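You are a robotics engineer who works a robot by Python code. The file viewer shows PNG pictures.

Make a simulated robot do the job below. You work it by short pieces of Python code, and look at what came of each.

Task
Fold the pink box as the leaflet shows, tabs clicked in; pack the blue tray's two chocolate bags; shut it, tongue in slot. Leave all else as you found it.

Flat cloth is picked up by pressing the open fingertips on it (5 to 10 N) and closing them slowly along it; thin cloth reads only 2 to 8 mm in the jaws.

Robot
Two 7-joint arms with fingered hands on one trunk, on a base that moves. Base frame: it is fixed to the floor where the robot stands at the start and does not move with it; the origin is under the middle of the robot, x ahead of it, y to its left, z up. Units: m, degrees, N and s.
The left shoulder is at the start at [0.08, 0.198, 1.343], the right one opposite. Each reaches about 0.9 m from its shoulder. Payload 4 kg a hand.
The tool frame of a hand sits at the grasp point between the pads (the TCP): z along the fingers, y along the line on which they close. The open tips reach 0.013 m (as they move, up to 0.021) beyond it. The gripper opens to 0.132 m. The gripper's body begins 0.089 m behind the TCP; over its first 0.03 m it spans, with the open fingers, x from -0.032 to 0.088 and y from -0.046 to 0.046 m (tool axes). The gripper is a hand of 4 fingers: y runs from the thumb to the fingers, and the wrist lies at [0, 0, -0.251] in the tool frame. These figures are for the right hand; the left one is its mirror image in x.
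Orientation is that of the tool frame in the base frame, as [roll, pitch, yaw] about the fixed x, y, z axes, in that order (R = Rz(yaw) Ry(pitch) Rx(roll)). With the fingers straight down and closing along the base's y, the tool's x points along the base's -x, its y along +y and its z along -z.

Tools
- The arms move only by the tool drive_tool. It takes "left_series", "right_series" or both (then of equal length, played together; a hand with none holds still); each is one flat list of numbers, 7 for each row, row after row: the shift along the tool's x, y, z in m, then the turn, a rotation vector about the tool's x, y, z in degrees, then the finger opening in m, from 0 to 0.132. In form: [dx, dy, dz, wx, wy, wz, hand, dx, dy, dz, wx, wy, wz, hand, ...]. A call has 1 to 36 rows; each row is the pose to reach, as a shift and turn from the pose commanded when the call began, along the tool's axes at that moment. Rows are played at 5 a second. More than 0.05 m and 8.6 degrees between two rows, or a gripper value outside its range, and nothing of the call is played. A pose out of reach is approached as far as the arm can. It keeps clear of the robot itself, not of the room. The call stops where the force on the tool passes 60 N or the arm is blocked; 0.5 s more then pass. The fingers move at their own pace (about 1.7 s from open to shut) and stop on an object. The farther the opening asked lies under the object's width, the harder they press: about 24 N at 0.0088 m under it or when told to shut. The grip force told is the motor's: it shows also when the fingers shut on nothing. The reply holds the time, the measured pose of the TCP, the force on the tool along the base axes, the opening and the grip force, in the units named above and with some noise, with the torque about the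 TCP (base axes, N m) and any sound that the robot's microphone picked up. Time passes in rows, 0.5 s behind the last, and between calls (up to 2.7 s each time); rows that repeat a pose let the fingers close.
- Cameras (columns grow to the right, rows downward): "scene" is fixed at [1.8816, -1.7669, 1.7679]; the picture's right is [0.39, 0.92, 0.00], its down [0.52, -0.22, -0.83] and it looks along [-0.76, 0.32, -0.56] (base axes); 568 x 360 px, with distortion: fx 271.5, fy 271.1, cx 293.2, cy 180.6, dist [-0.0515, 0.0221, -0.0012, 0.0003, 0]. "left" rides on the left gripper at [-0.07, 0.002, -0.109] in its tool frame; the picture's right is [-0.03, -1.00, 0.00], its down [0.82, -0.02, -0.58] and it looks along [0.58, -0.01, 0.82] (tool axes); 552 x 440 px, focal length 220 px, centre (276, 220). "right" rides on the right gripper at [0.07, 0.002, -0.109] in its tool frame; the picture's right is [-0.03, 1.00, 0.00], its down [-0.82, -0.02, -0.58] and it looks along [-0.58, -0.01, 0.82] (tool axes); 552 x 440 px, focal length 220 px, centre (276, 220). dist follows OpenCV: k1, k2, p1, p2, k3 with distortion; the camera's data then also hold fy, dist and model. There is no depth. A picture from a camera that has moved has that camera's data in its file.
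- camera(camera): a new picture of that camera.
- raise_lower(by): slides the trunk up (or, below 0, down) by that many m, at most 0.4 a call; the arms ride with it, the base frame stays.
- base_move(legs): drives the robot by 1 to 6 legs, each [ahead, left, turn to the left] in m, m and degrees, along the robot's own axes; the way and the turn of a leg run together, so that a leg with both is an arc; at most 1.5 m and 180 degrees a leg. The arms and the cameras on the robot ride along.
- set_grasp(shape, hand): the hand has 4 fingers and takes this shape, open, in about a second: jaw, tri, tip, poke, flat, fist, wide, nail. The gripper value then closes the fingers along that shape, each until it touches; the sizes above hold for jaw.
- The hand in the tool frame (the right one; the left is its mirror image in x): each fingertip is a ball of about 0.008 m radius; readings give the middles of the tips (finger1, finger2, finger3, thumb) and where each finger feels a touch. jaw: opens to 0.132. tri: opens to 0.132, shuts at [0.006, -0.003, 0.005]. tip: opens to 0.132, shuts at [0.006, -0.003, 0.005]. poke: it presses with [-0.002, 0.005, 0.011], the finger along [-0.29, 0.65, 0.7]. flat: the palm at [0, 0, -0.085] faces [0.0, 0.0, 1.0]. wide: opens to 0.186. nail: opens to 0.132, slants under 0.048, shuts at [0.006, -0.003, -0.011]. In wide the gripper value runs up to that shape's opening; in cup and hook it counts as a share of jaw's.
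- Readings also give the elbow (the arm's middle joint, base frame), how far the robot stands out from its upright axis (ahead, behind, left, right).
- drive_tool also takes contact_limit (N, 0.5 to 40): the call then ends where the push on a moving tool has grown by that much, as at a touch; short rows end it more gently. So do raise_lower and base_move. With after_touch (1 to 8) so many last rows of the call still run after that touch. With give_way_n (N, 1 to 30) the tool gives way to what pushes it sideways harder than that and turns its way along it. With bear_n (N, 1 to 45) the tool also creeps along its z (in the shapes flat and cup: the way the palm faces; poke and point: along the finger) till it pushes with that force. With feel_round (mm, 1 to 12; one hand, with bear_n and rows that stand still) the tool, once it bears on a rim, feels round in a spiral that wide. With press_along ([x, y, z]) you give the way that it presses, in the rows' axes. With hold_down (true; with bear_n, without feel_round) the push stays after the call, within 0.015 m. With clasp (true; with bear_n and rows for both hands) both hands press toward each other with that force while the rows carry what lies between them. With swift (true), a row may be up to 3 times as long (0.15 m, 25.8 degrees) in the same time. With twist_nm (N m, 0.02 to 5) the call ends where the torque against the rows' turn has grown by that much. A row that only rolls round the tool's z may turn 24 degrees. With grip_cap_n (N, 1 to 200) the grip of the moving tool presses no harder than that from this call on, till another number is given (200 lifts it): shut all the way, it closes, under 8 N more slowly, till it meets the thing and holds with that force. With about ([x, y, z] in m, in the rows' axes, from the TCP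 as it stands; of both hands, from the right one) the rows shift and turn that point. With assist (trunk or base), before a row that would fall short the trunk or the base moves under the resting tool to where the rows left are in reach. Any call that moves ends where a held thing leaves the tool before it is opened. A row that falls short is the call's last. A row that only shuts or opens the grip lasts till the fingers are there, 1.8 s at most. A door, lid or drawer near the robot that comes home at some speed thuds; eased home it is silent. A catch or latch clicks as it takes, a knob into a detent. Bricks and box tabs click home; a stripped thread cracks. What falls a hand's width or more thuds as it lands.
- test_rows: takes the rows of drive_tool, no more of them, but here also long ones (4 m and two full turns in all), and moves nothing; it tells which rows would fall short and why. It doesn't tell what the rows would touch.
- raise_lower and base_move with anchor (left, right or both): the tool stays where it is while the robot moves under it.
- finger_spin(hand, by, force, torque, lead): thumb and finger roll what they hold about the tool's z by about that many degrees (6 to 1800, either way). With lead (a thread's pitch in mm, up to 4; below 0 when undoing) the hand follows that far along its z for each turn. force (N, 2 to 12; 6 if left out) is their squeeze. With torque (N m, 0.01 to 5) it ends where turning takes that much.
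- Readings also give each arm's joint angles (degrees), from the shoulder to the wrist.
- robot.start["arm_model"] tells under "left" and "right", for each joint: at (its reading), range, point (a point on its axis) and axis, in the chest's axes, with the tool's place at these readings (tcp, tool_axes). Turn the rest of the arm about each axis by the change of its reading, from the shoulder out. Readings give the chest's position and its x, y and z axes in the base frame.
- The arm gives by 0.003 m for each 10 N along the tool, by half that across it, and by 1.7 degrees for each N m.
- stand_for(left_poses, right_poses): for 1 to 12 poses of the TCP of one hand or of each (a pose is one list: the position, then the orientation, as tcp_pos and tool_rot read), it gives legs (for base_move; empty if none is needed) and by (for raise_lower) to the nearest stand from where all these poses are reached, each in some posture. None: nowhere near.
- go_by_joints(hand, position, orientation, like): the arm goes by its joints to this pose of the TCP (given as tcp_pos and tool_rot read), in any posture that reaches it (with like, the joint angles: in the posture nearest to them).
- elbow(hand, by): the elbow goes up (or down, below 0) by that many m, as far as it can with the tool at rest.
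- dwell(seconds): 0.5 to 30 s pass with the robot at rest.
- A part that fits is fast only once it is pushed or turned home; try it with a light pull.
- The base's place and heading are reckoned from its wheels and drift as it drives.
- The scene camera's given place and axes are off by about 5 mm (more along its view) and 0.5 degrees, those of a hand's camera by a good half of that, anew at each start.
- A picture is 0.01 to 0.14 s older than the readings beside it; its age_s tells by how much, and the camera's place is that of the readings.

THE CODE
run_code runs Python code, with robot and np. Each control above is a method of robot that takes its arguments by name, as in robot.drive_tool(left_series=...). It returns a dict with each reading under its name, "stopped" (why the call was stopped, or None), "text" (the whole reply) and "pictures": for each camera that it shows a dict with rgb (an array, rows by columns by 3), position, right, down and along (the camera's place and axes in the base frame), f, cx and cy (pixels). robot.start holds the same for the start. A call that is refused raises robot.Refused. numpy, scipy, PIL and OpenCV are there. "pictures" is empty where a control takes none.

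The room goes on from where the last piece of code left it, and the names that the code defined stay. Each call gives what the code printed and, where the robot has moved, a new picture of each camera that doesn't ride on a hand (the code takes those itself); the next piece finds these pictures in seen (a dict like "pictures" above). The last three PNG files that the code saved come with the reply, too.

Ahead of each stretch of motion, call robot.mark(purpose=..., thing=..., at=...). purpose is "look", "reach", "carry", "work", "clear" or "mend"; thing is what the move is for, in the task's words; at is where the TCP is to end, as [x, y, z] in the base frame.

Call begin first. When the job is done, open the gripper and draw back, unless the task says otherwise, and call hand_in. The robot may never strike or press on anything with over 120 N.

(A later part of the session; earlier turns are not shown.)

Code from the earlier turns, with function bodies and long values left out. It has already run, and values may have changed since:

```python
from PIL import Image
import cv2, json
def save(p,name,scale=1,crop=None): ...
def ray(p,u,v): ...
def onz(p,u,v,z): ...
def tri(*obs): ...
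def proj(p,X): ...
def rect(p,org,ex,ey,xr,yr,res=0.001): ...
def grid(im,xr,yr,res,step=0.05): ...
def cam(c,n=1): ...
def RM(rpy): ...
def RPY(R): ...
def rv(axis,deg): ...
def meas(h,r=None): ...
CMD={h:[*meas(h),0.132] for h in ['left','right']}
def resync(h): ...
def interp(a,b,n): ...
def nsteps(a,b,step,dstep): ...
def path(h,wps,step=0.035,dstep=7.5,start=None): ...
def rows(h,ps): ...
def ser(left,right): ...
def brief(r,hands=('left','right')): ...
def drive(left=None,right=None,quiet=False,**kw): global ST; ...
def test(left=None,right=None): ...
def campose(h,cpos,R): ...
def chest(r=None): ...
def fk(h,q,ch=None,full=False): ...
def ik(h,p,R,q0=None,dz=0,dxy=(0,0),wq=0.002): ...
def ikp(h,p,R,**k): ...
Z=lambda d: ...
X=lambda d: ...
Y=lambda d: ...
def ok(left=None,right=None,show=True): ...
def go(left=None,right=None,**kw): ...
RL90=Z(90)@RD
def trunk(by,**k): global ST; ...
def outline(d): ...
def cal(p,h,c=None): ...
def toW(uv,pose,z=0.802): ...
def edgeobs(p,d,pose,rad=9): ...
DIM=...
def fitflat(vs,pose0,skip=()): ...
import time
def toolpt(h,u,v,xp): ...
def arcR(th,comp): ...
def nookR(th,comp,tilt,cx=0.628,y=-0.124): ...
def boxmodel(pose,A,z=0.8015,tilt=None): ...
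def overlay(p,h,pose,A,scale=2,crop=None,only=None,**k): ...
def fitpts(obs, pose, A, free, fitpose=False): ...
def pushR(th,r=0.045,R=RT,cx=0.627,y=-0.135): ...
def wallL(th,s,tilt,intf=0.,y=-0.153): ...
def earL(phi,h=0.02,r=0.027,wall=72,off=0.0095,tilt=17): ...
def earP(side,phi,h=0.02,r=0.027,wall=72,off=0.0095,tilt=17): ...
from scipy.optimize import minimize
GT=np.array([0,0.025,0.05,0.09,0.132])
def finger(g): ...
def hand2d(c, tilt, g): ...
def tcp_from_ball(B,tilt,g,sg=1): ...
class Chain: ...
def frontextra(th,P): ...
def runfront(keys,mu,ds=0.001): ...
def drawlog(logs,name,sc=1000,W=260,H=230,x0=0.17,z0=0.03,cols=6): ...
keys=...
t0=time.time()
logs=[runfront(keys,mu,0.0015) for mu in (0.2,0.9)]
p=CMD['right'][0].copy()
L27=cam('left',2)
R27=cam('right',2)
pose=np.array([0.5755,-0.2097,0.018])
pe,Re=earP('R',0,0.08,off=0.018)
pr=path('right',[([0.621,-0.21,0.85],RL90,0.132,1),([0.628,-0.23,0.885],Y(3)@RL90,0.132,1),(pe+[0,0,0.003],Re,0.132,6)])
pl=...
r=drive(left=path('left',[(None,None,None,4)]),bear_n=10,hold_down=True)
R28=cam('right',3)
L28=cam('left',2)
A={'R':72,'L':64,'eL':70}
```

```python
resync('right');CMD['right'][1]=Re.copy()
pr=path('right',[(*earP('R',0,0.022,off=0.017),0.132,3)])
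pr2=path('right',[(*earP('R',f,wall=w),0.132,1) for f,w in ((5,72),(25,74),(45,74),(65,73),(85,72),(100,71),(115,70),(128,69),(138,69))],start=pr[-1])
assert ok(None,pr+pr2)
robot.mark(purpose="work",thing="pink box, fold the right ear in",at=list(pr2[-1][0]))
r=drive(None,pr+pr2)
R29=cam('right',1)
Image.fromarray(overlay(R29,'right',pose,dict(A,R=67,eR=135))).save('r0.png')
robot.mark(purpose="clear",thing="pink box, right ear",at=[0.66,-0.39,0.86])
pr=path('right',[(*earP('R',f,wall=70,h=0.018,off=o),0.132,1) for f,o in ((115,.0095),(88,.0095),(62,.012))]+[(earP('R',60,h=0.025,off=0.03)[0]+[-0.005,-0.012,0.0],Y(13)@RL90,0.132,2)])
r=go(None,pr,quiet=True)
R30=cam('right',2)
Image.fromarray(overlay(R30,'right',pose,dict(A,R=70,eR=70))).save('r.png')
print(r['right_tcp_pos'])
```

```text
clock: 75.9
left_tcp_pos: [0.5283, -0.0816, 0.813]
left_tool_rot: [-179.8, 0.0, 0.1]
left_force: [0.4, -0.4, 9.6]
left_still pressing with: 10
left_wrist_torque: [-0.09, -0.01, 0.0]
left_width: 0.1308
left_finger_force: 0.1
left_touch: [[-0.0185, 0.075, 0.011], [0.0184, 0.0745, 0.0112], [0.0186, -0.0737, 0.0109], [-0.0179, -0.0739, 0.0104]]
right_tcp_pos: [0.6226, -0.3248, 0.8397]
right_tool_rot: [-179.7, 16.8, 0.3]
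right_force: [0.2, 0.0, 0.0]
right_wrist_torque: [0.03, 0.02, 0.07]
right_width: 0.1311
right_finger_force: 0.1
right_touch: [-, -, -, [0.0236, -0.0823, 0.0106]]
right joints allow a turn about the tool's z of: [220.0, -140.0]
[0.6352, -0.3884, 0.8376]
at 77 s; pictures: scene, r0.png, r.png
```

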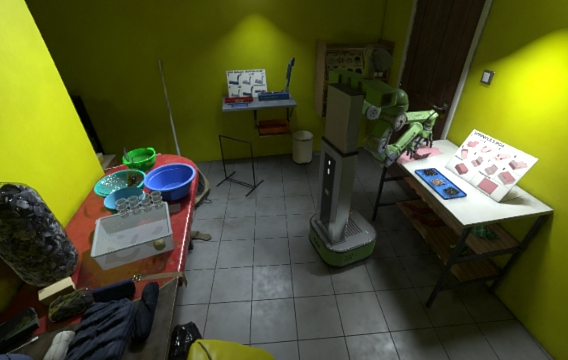

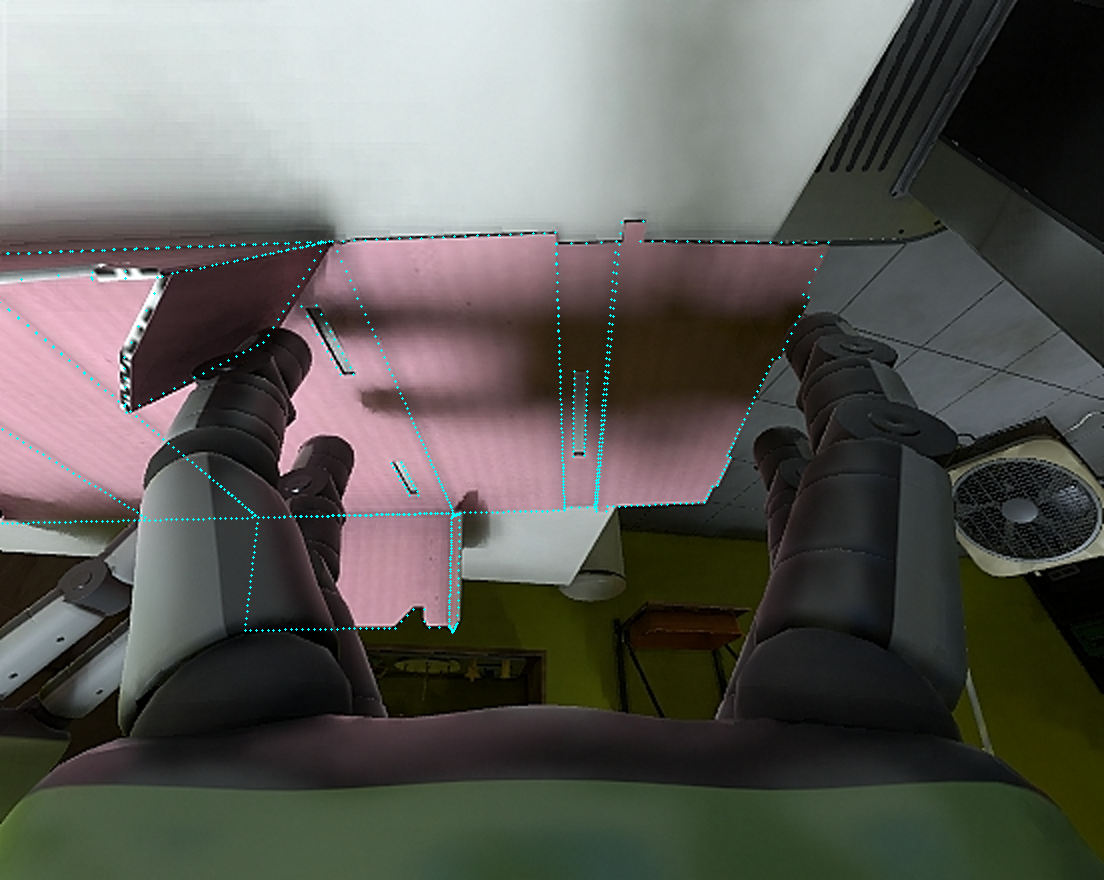

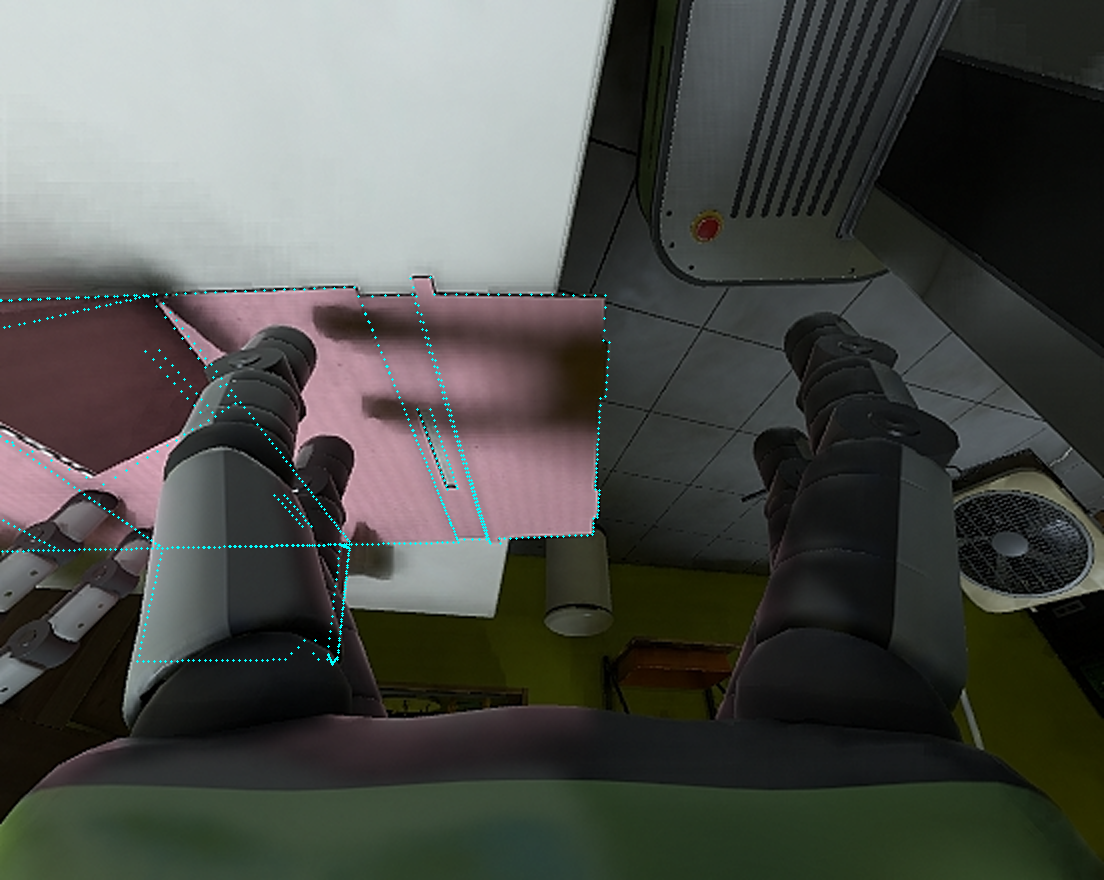

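```python
keys=[((-0.160,-0.014),18,0.132),((-0.147,-0.013),18,0.132),((-0.1445,-0.002),18,0.132),((-0.139,0.014),18,0.132),((-0.124,0.042),18,0.132),((-0.10,0.069),18,0.132),((-0.07,0.091),19,0.12),((-0.04,0.102),21,0.108),((-0.012,0.102),23,0.096),
      ((0.012,0.093),25,0.082),((0.032,0.080),25,0.066),((0.048,0.066),19,0.054),((0.054,0.050),11,0.048),((0.050,0.037),4,0.043),((0.040,0.029),-2,0.033),((0.030,0.027),-4,0.023),((0.026,0.027),-4,0.019)]
logs=[runfront(keys,mu,0.0015) for mu in (0.2,0.9)]
drawlog(logs,'a.png')
def frontpose(B,tl,g,u=0.008):
    c=tcp_from_ball(B,tl,g);yaw=np.degrees(pose[2])
    return toW([u,-DIM['D']/2+c[0]],pose,0.801+c[1])[0],Z(yaw)@X(tl)@RL90,g
p0_,R0_,_=frontpose(*keys[0]);print(p0_)
pr=path('right',[(frontpose((-0.150,0.035),12,0.132)[0]+[0.01,0,0],Y(3)@frontpose((-0.155,0.035),12,0.132)[1],0.132,4),(*frontpose((-0.162,0.012),17,0.132),1),(p0_,R0_,0.132,2)])
rest=path('right',[(*frontpose(*k),1) for k in keys[1:]],start=pr[-1])
print(robot.test_rows(**ser(None,pr+rest))['text'])
```

```text
[ 0.5887 -0.4982  0.7689]
every row is in reach
right fingertips at the last pose, as now bent (base frame): [[0.602, -0.33, 0.833], [0.566, -0.331, 0.834], [0.564, -0.184, 0.825], [0.599, -0.183, 0.824]]
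at 77 s; pictures: scene, a.png
```

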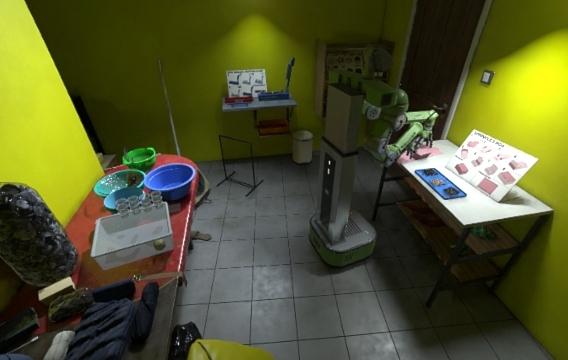

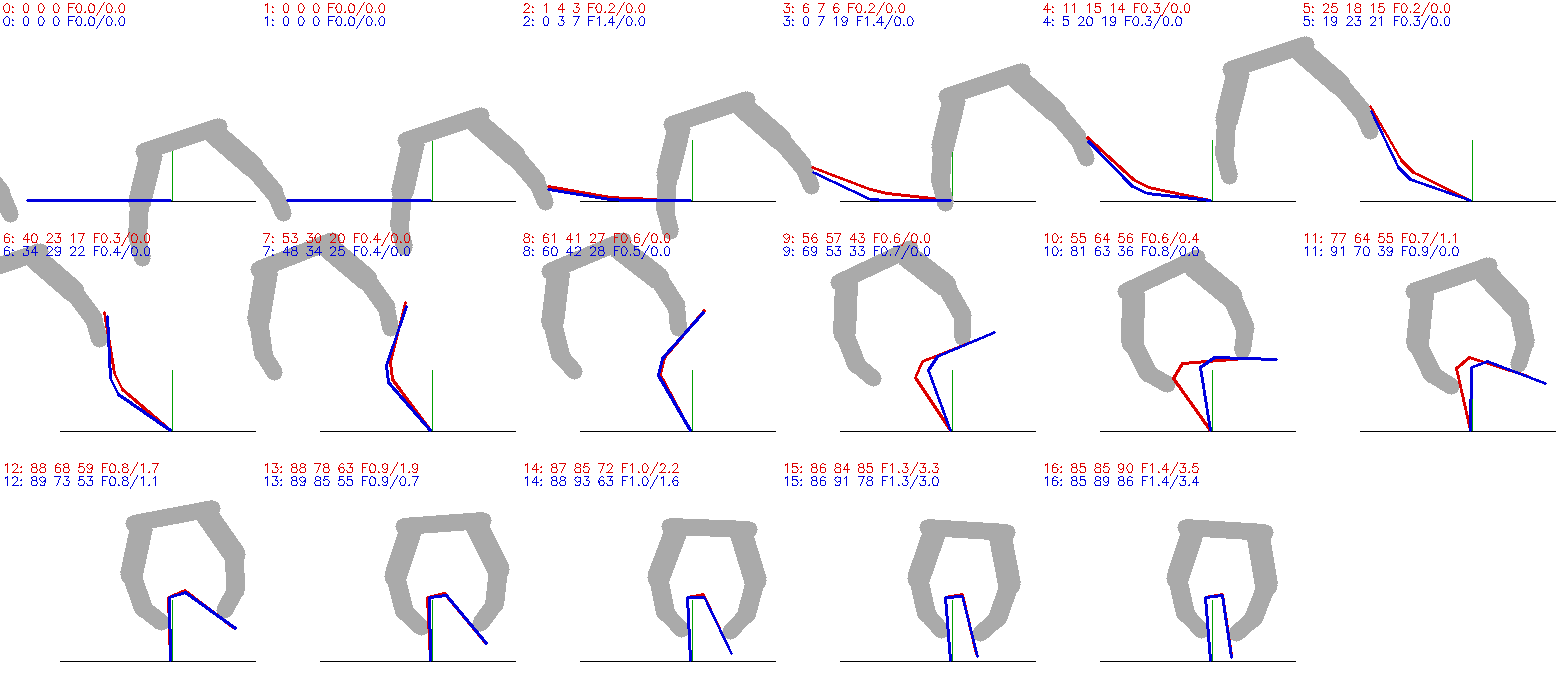

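```python
r=robot.set_grasp(shape='jaw',hand='right');ST=r
robot.mark(purpose="reach",thing="pink box, front flap",at=list(p0_))
r=go(None,pr)
R31=cam('right',2)
A={'R':70,'L':64,'eL':70,'eR':70}
Image.fromarray(overlay(R31,'right',pose,A)).save('r0.png')
print(fitflat([('right',R31)],pose,skip=(0,1,2,9,10,11)))
```

```text
clock: 80.3
left_tcp_pos: [0.5288, -0.0824, 0.814]
left_tool_rot: [-179.9, 0.1, 0.1]
left_force: [0.2, 0.6, 8.9]
left_still pressing with: 10
left_wrist_torque: [-0.25, 0.05, 0.0]
left_width: 0.13
left_finger_force: 0.1
left_touch: [[-0.0177, 0.0744, 0.012], [0.0186, 0.0744, 0.0108], [0.0182, -0.0734, 0.0122], [-0.0187, -0.0746, 0.0123]]
right_tcp_pos: [0.5876, -0.4984, 0.7669]
right_tool_rot: [-161.9, -0.2, 1.0]
right_force: [0.3, 0.4, -0.6]
right_wrist_torque: [-0.02, -0.04, 0.0]
right_width: 0.1316
right_finger_force: 0.1
right joints allow a turn about the tool's z of: [170.0, -190.0]
(array([ 0.5745, -0.2038,  0.0179]), 1, np.float64(0.0))
at 80 s; pictures: scene, r0.png
```

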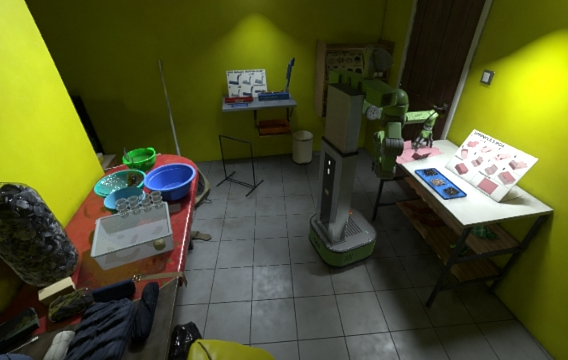

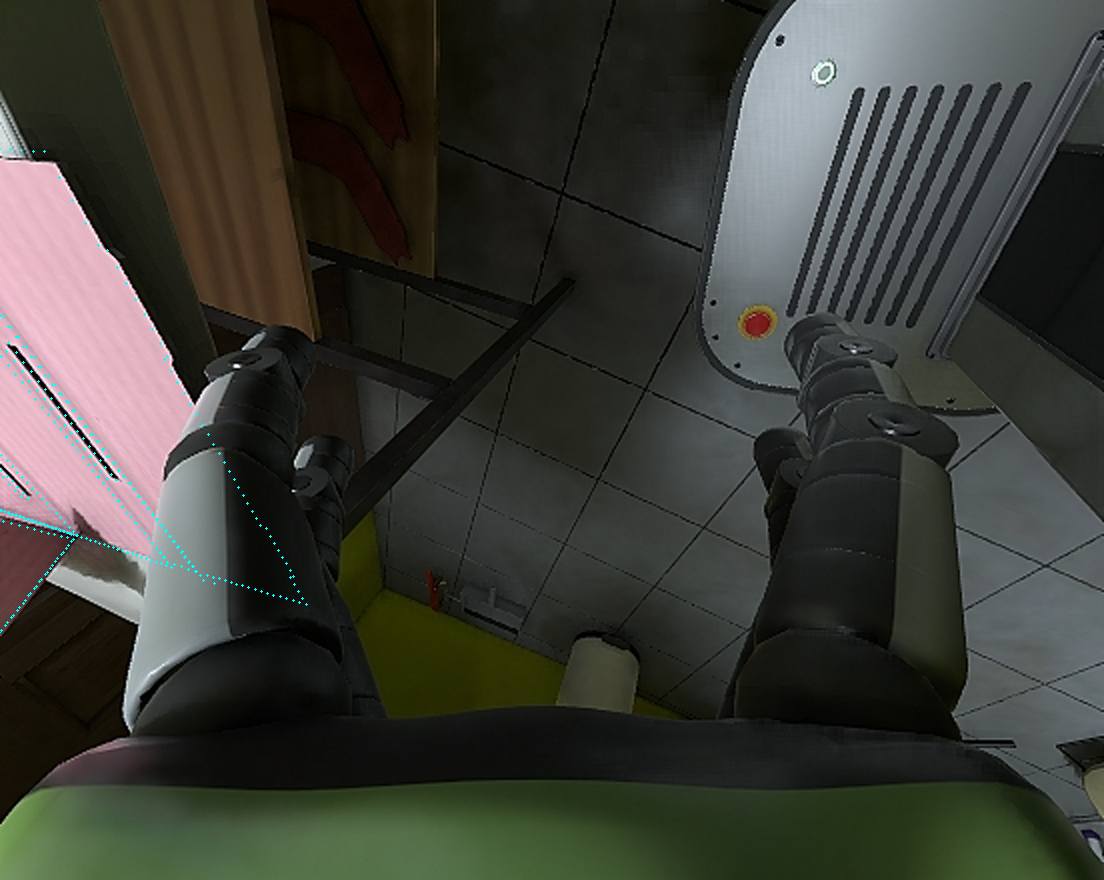

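```python
def fr(i0,i1,n=1): return path('right',[(*frontpose(*k),n) for k in keys[i0:i1+1]])
robot.mark(purpose="work",thing="pink box, roll the front wall",at=list(frontpose(*keys[-1])[0]))
pr=fr(1,5)
pr+=path('right',[(*frontpose(*k),2) for k in keys[6:10]],start=pr[-1])
r=go(None,pr)
print(r['right_fingertips'])
R32=cam('right',2);L32=cam('left',1)
Image.fromarray(overlay(R32,'right',pose,dict(A,F=60,M=55,I=40))).save('r.png')
Image.fromarray(overlay(L32,'left',pose,dict(A,F=60,M=55,I=40))).save('l.png')
```

```text
clock: 83.4
left_tcp_pos: [0.5288, -0.0823, 0.8139]
left_tool_rot: [-179.8, 0.0, 0.2]
left_force: [0.3, 0.2, 8.4]
left_still pressing with: 10
left_wrist_torque: [-0.21, -0.02, 0.0]
left_width: 0.1318
left_finger_force: 0.0
left_touch: [[-0.0182, 0.0749, 0.0114], [0.0176, 0.0733, 0.0111], [0.0172, -0.0733, 0.0121], [-0.0188, -0.0742, 0.0115]]
right_tcp_pos: [0.5843, -0.3006, 0.8789]
right_tool_rot: [-154.6, -0.1, 0.9]
right_force: [0.2, -1.3, 0.9]
right_wrist_torque: [0.04, -0.02, 0.0]
right_width: 0.0573
right_finger_force: 0.0
right_touch: [-, -, -, [0.0178, -0.0395, 0.0141]]
right joints allow a turn about the tool's z of: [220.0, -160.0]
[[0.0178, 0.035, 0.0045], [-0.0183, 0.0343, 0.0035], [-0.0185, -0.034, 0.0052], [0.018, -0.036, 0.0037]]
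at 84 s; pictures: scene, r.png, l.png
```

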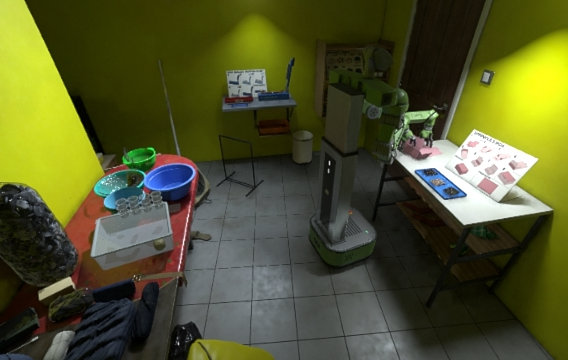

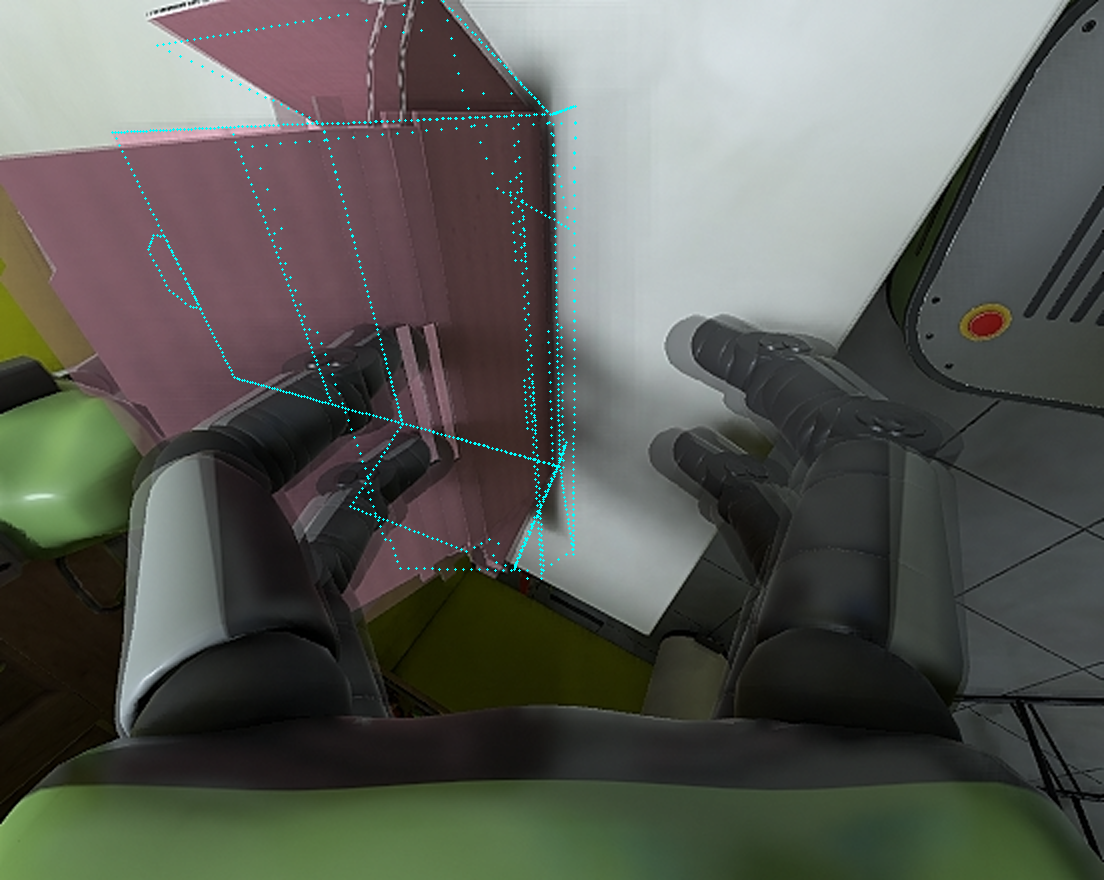

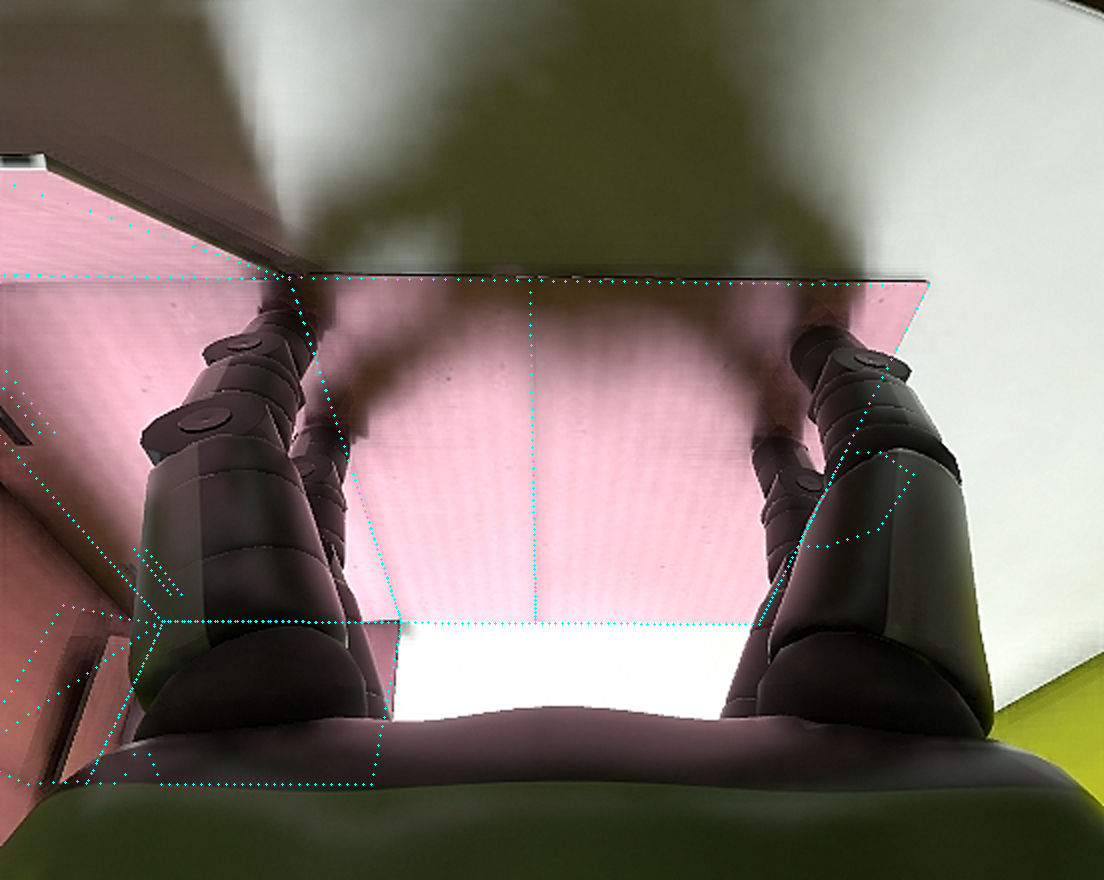

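```python
r=robot.camera(camera='right');print([l for l in r['text'].split('\n')][:30])
R33=r['pictures']['right'];L33=cam('left',1)
save(R33,'r.png',2);save(L33,'l.png',2)
save(cam('scene',4),'s.png',12,(385,120,455,180))
```

```text
['taken']
at 84 s; pictures: r.png, l.png, s.png
```

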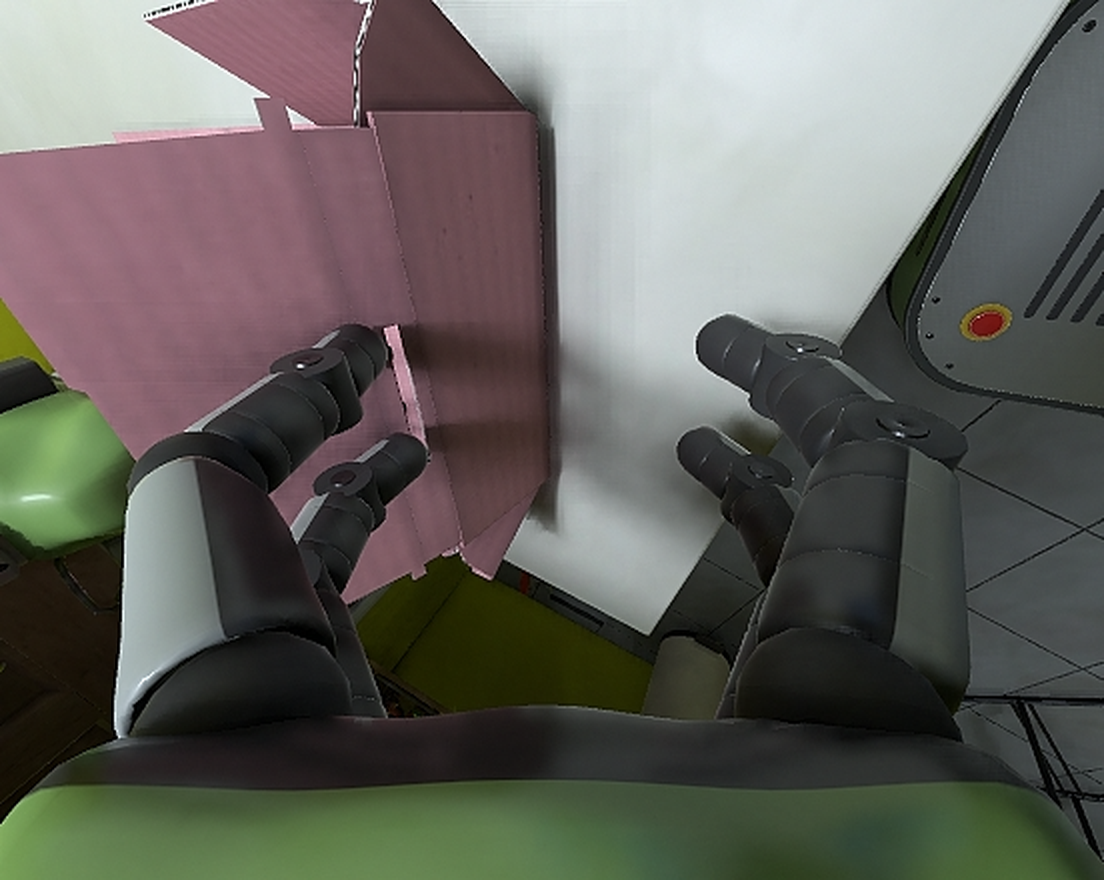

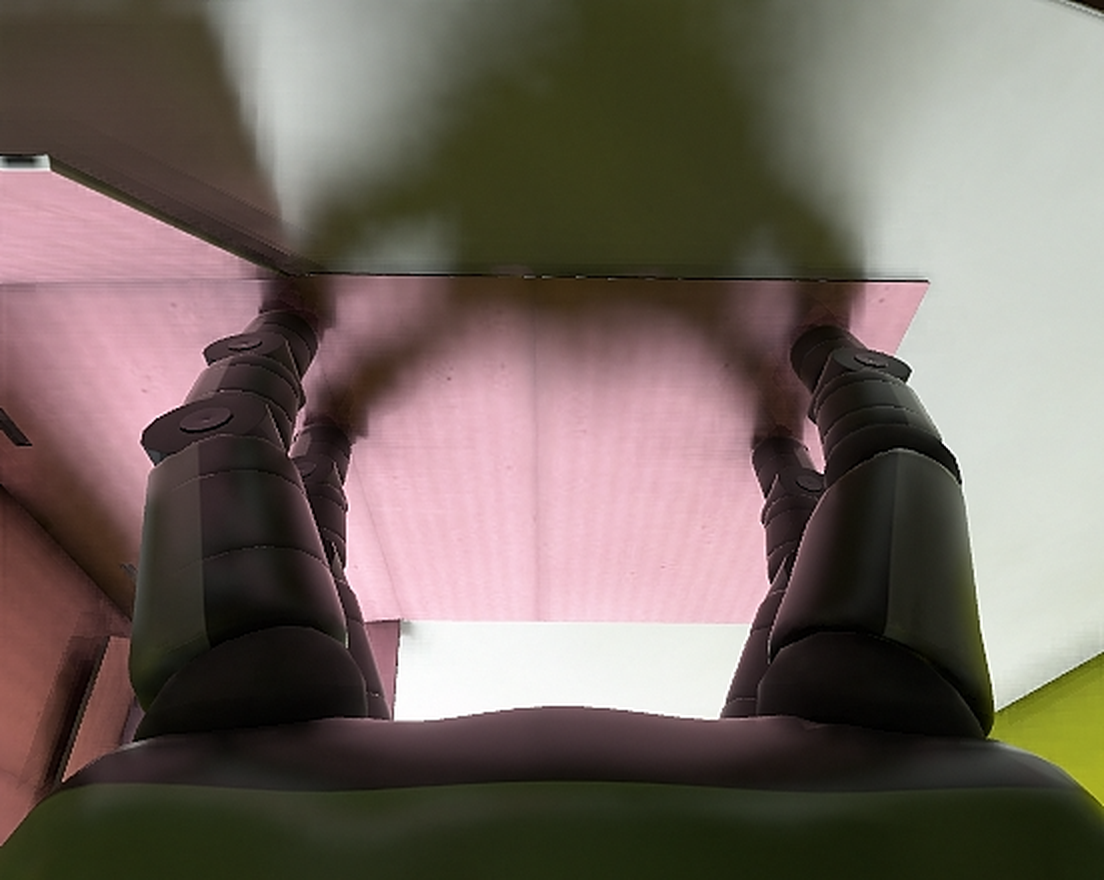

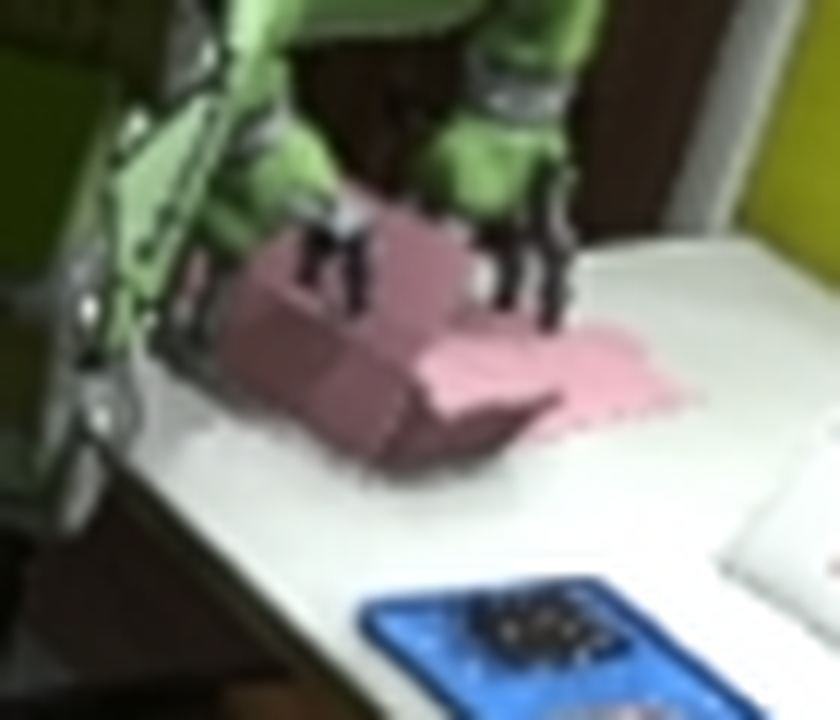

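```python
_bm=boxmodel
def boxmodel(pose,A,z=0.8015,tilt=None):
    P_=A.get('P',0.)
    if not P_: out=_bm0(pose,A,z,tilt);return out
    e=DIM['D']/2;a=np.radians(P_);sh=e*(1-np.cos(a))
    pz=np.array([pose[0]-np.sin(pose[2])*sh,pose[1]+np.cos(pose[2])*sh,pose[2]])
    return _bm0(pz,dict(A,B=A.get('B',0.)+P_),z+e*np.sin(a),X(-P_))
_bm0=_bm
obs=[(R33,'right','F',1,536,113),(R33,'right','F',0,548,480),(R33,'right','F',2,369,112),(R33,'right','F',3,459,548),(R33,'right','I',0,282,99),(R33,'right','I',1,256,99),(R33,'right','I',14,413,578),(R33,'right','R',1,146,17),(R33,'right','eL',1,490,578),(R33,'right','slot',1,398,326)]
A2,pz,res=fitpts(obs,pose,dict(A,F=85,M=30,I=20,P=4,eL=88,eR=88),['P','F','M','I','R','L']);print(A2,res)
Image.fromarray(overlay(R33,'right',pose,A2)).save('r.png')
```

```text
{'R': np.float64(62.4), 'L': np.float64(67.2), 'eL': 88, 'eR': 88, 'F': np.float64(98.0), 'M': np.float64(8.7), 'I': np.float64(28.2), 'P': np.float64(6.0)} [-0.1 -0.1  0.7 -0.9 -1.1  0.1  1.3  0.9  1.3  0.5 -0.6  0.7 -0.2 -0.2  0.3  0.   0.  -0.  -0.6  0.2]
at 84 s; pictures: r.png
```

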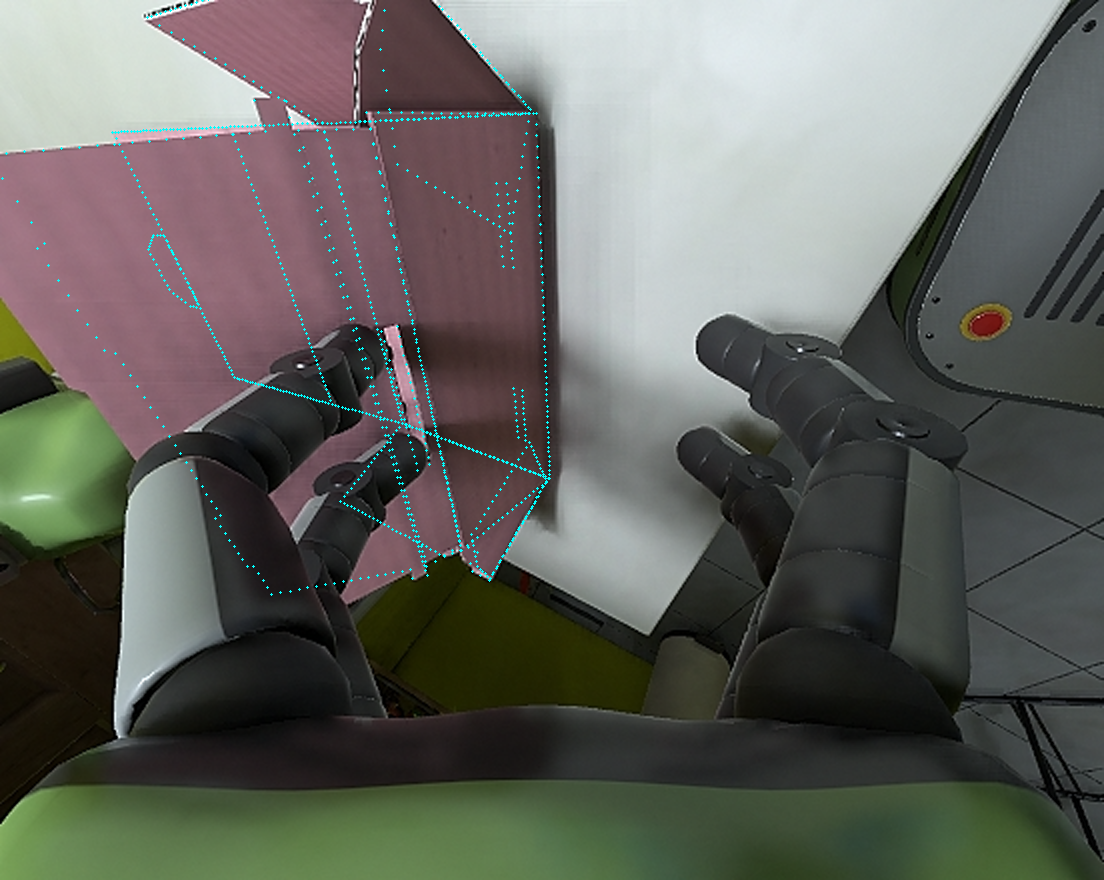

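```python
class Chain2(Chain):
    M0=0.006
    def step(s,caps,K=1500.):
        th0=s.th.copy();ex=s.base
        s.extra=lambda th,P: ex(th,P)+s.M0*np.sum(np.sqrt((th-th0)**2+0.002**2))
        return Chain.step(s,caps,K)
def frontextra2(th,P):
    # link0 = floor, hinged at the back crease
    e=0.5*0.03*max(th[1]-0.9,0)**2*0.6+0.5*max(th[1]-1.62,0)**2+30*min(th[0],0)**2
    J0=np.array([0.1135-0.1135*np.cos(th[0]),0.1135*np.sin(th[0])]);u=np.array([np.cos(th[0]),-np.sin(th[0])]);n=np.array([np.sin(th[0]),np.cos(th[0])])
    Q=P[114+64:]-J0;e+=0.5*1500*max(-(Q[-1]@n),0)**2*(Q[-1]@u>0.005)
    d=np.linalg.norm(Q-(0.002*u+0.0595*n),axis=1).min()
    return e+0.5*800*max(0.002-d,0)**2
def runfront2(keys,mu,th0,p0,M0,ds=0.0015):
    ch=Chain2([0.1135,0.063,0.017,0.0622],[0.08,0.08,0.077,0.077],mu);ch.base=frontextra2;ch.M0=M0;ch.org=np.array([0.1135,0]);ch.th=np.radians(th0);ch.p=np.radians(p0);log=[];prev=None
    for B,tl,g in keys:
        c=tcp_from_ball(B,tl,g)
        if prev is None: prev=(c,tl,g)
        n=max(1,int(max(np.linalg.norm(c-prev[0]),abs(g-prev[2]),abs(tl-prev[1])*0.0013)/ds))
        for i in range(1,n+1):
            w=i/n;caps=hand2d(prev[0]+(c-prev[0])*w,prev[1]+(tl-prev[1])*w,prev[2]+(g-prev[2])*w);J,F=ch.step(caps)
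        log.append((J,caps,np.degrees(ch.th),F));prev=(c,tl,g)
    return log
k2=[((0.012,0.093),25,0.082),((0.008,0.104),25,0.082),((0.016,0.112),25,0.082),((0.030,0.106),26,0.075),((0.042,0.093),27,0.064),((0.050,0.078),24,0.054),((0.054,0.063),17,0.050),((0.054,0.050),11,0.048),((0.050,0.037),4,0.043),((0.040,0.029),-2,0.033),((0.030,0.027),-4,0.023),((0.026,0.027),-4,0.019)]
t0=time.time()
logs=[runfront2(k2,mu,[6,98,9,22],[3,51,12,12],M0) for mu,M0 in ((0.2,0.006),(0.8,0.006),(0.3,0.025))];print(time.time()-t0)
drawlog(logs,'a.png',x0=0.12,W=260)
```

```text
30.19241952896118
at 84 s; pictures: a.png
```

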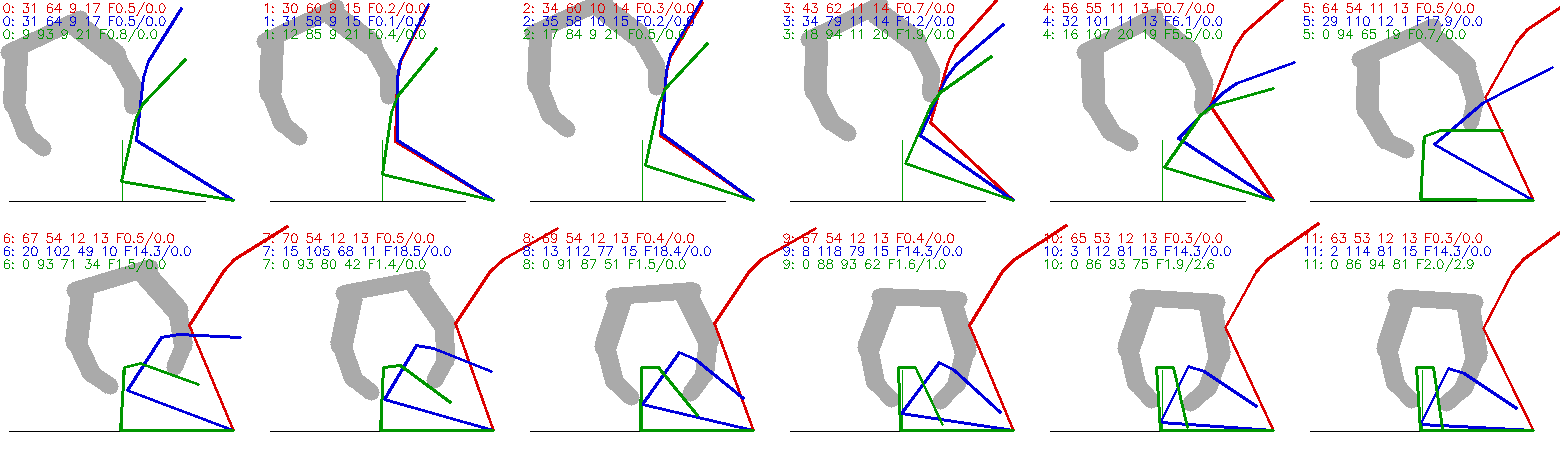

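```python
def runfront3(keys,mu,th0,p0,M0,ds=0.0015):
    ch=Chain2([0.063,0.017,0.0622],[0.08,0.077,0.077],mu)
    ch.base=lambda th,P: frontextra(th,P)-1.5*max(th[0]-1.59,0)**2;ch.M0=M0;ch.th=np.radians(th0);ch.p=np.radians(p0);log=[];prev=None
    for B,tl,g in keys:
        c=tcp_from_ball(B,tl,g)
        if prev is None: prev=(c,tl,g)
        n=max(1,int(max(np.linalg.norm(c-prev[0]),abs(g-prev[2]),abs(tl-prev[1])*0.0013)/ds))
        for i in range(1,n+1):
            w=i/n;caps=hand2d(prev[0]+(c-prev[0])*w,prev[1]+(tl-prev[1])*w,prev[2]+(g-prev[2])*w);J,F=ch.step(caps)
        log.append((J,caps,np.degrees(ch.th),F));prev=(c,tl,g)
    return log
G=0.048
k3=[((-0.042,0.108),25,G),((-0.015,0.113),25,G),((0.006,0.110),25,G),((0.024,0.100),27,G),((0.037,0.087),28,G),((0.046,0.074),25,G),((0.052,0.061),17,G),((0.054,0.048),8,G),((0.053,0.037),0,G),((0.045,0.031),-3,0.038),((0.035,0.028),-4,0.028),((0.026,0.027),-4,0.019)]
logs=[runfront3(k3,mu,[56,9,16],[51,8,12],M0) for mu,M0 in ((0.2,0.006),(0.9,0.006),(0.3,0.025))]
drawlog(logs,'a.png',x0=0.14,W=260)
```

```text
at 84 s; pictures: a.png
```

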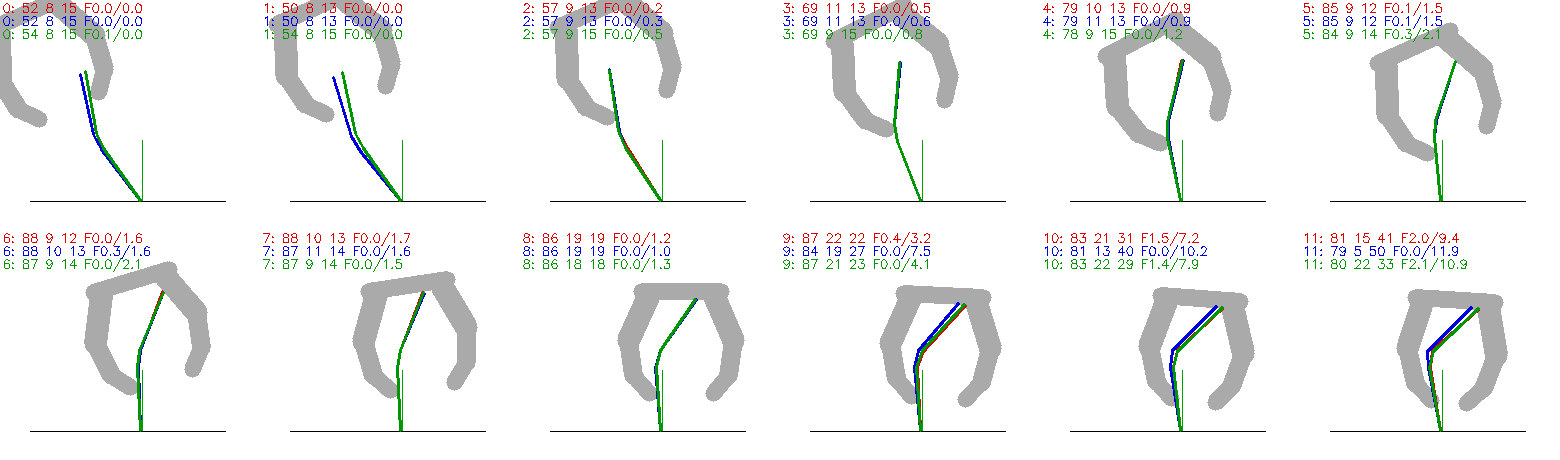

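```python
k3=[((-0.078,0.094),25,G),((-0.045,0.108),25,G),((-0.018,0.111),25,G),((0.004,0.107),25,G),((0.022,0.097),27,G),((0.036,0.085),28,G),((0.046,0.072),25,G),((0.052,0.060),17,G),((0.054,0.048),8,G),((0.053,0.037),0,G),((0.042,0.030),-3,0.035),((0.026,0.027),-4,0.019)]
logs=[runfront3(k3,mu,[54,9,15],[51,8,12],M0) for mu,M0 in ((0.2,0.006),(0.9,0.006),(0.3,0.025))]
drawlog(logs,'a.png',x0=0.15,W=260)
```

```text
at 84 s; pictures: a.png
```

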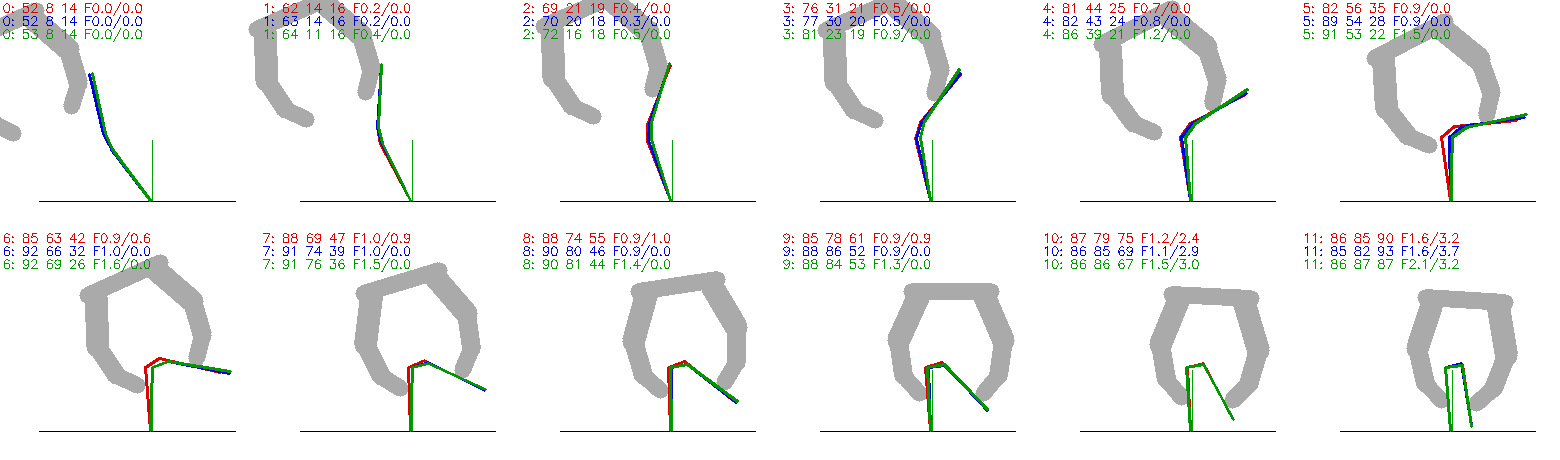

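```python
robot.mark(purpose="mend",thing="pink box, hold the floor itself",at=[0.53,-0.10,0.813])
pr=path('right',[(*frontpose((-0.012,0.094),25,0.082),1),(*frontpose((-0.045,0.094),25,0.082),1),(*frontpose((-0.082,0.092),25,0.082),1),(*frontpose((-0.084,0.092),25,G),3)])
r=go(None,pr,quiet=True)
resync('left');CMD['left'][1]=RL90.copy()
pl=path('left',[([0.529,-0.084,0.823],RL90,0.132,1),([0.531,-0.101,0.823],RL90,0.132,1),([0.531,-0.101,0.818],RL90,0.132,1)])
r=go(pl,None,quiet=True)
r=drive(left=path('left',[(None,None,None,3)]),bear_n=15,hold_down=True)
print(r['right_fingertips'])
R34=cam('right',1);L34=cam('left',1)
A=dict(R=64,L=66,eL=70,eR=70,F=53,M=9,I=14)
Image.fromarray(overlay(R34,'right',pose,A)).save('r.png')
Image.fromarray(overlay(L34,'left',pose,A)).save('l.png')
```

```text
resync left
clock: 87.9
left_tcp_pos: [0.5306, -0.1004, 0.8125]
left_tool_rot: [-179.7, 0.1, 0.1]
left_force: [-3.0, 0.1, 12.7]
left_mean force: [-1.62, 1.32, 11.07]
left_still pressing with: 15
left_wrist_torque: [-0.22, 0.01, -0.02]
left_width: 0.1317
left_finger_force: 0.1
left_touch: [[-0.0172, 0.075, 0.0115], [0.0178, 0.0747, 0.0113], [0.0178, -0.0739, 0.012], [-0.0192, -0.0744, 0.0123]]
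right_tcp_pos: [0.5843, -0.3819, 0.8849]
right_tool_rot: [-154.6, 0.0, 1.0]
right_force: [0.8, -0.9, 0.6]
right_mean force: [0.03, -0.16, 0.25]
right_wrist_torque: [0.03, -0.02, 0.01]
right_width: 0.0481
right_finger_force: 0.1
left joints allow a turn about the tool's z of: [150.0, -200.0]
[[0.0173, 0.0318, 0.0056], [-0.0178, 0.0312, 0.0051], [-0.0177, -0.0318, 0.0054], [0.0182, -0.0311, 0.0049]]
at 88 s; pictures: scene, r.png, l.png
```

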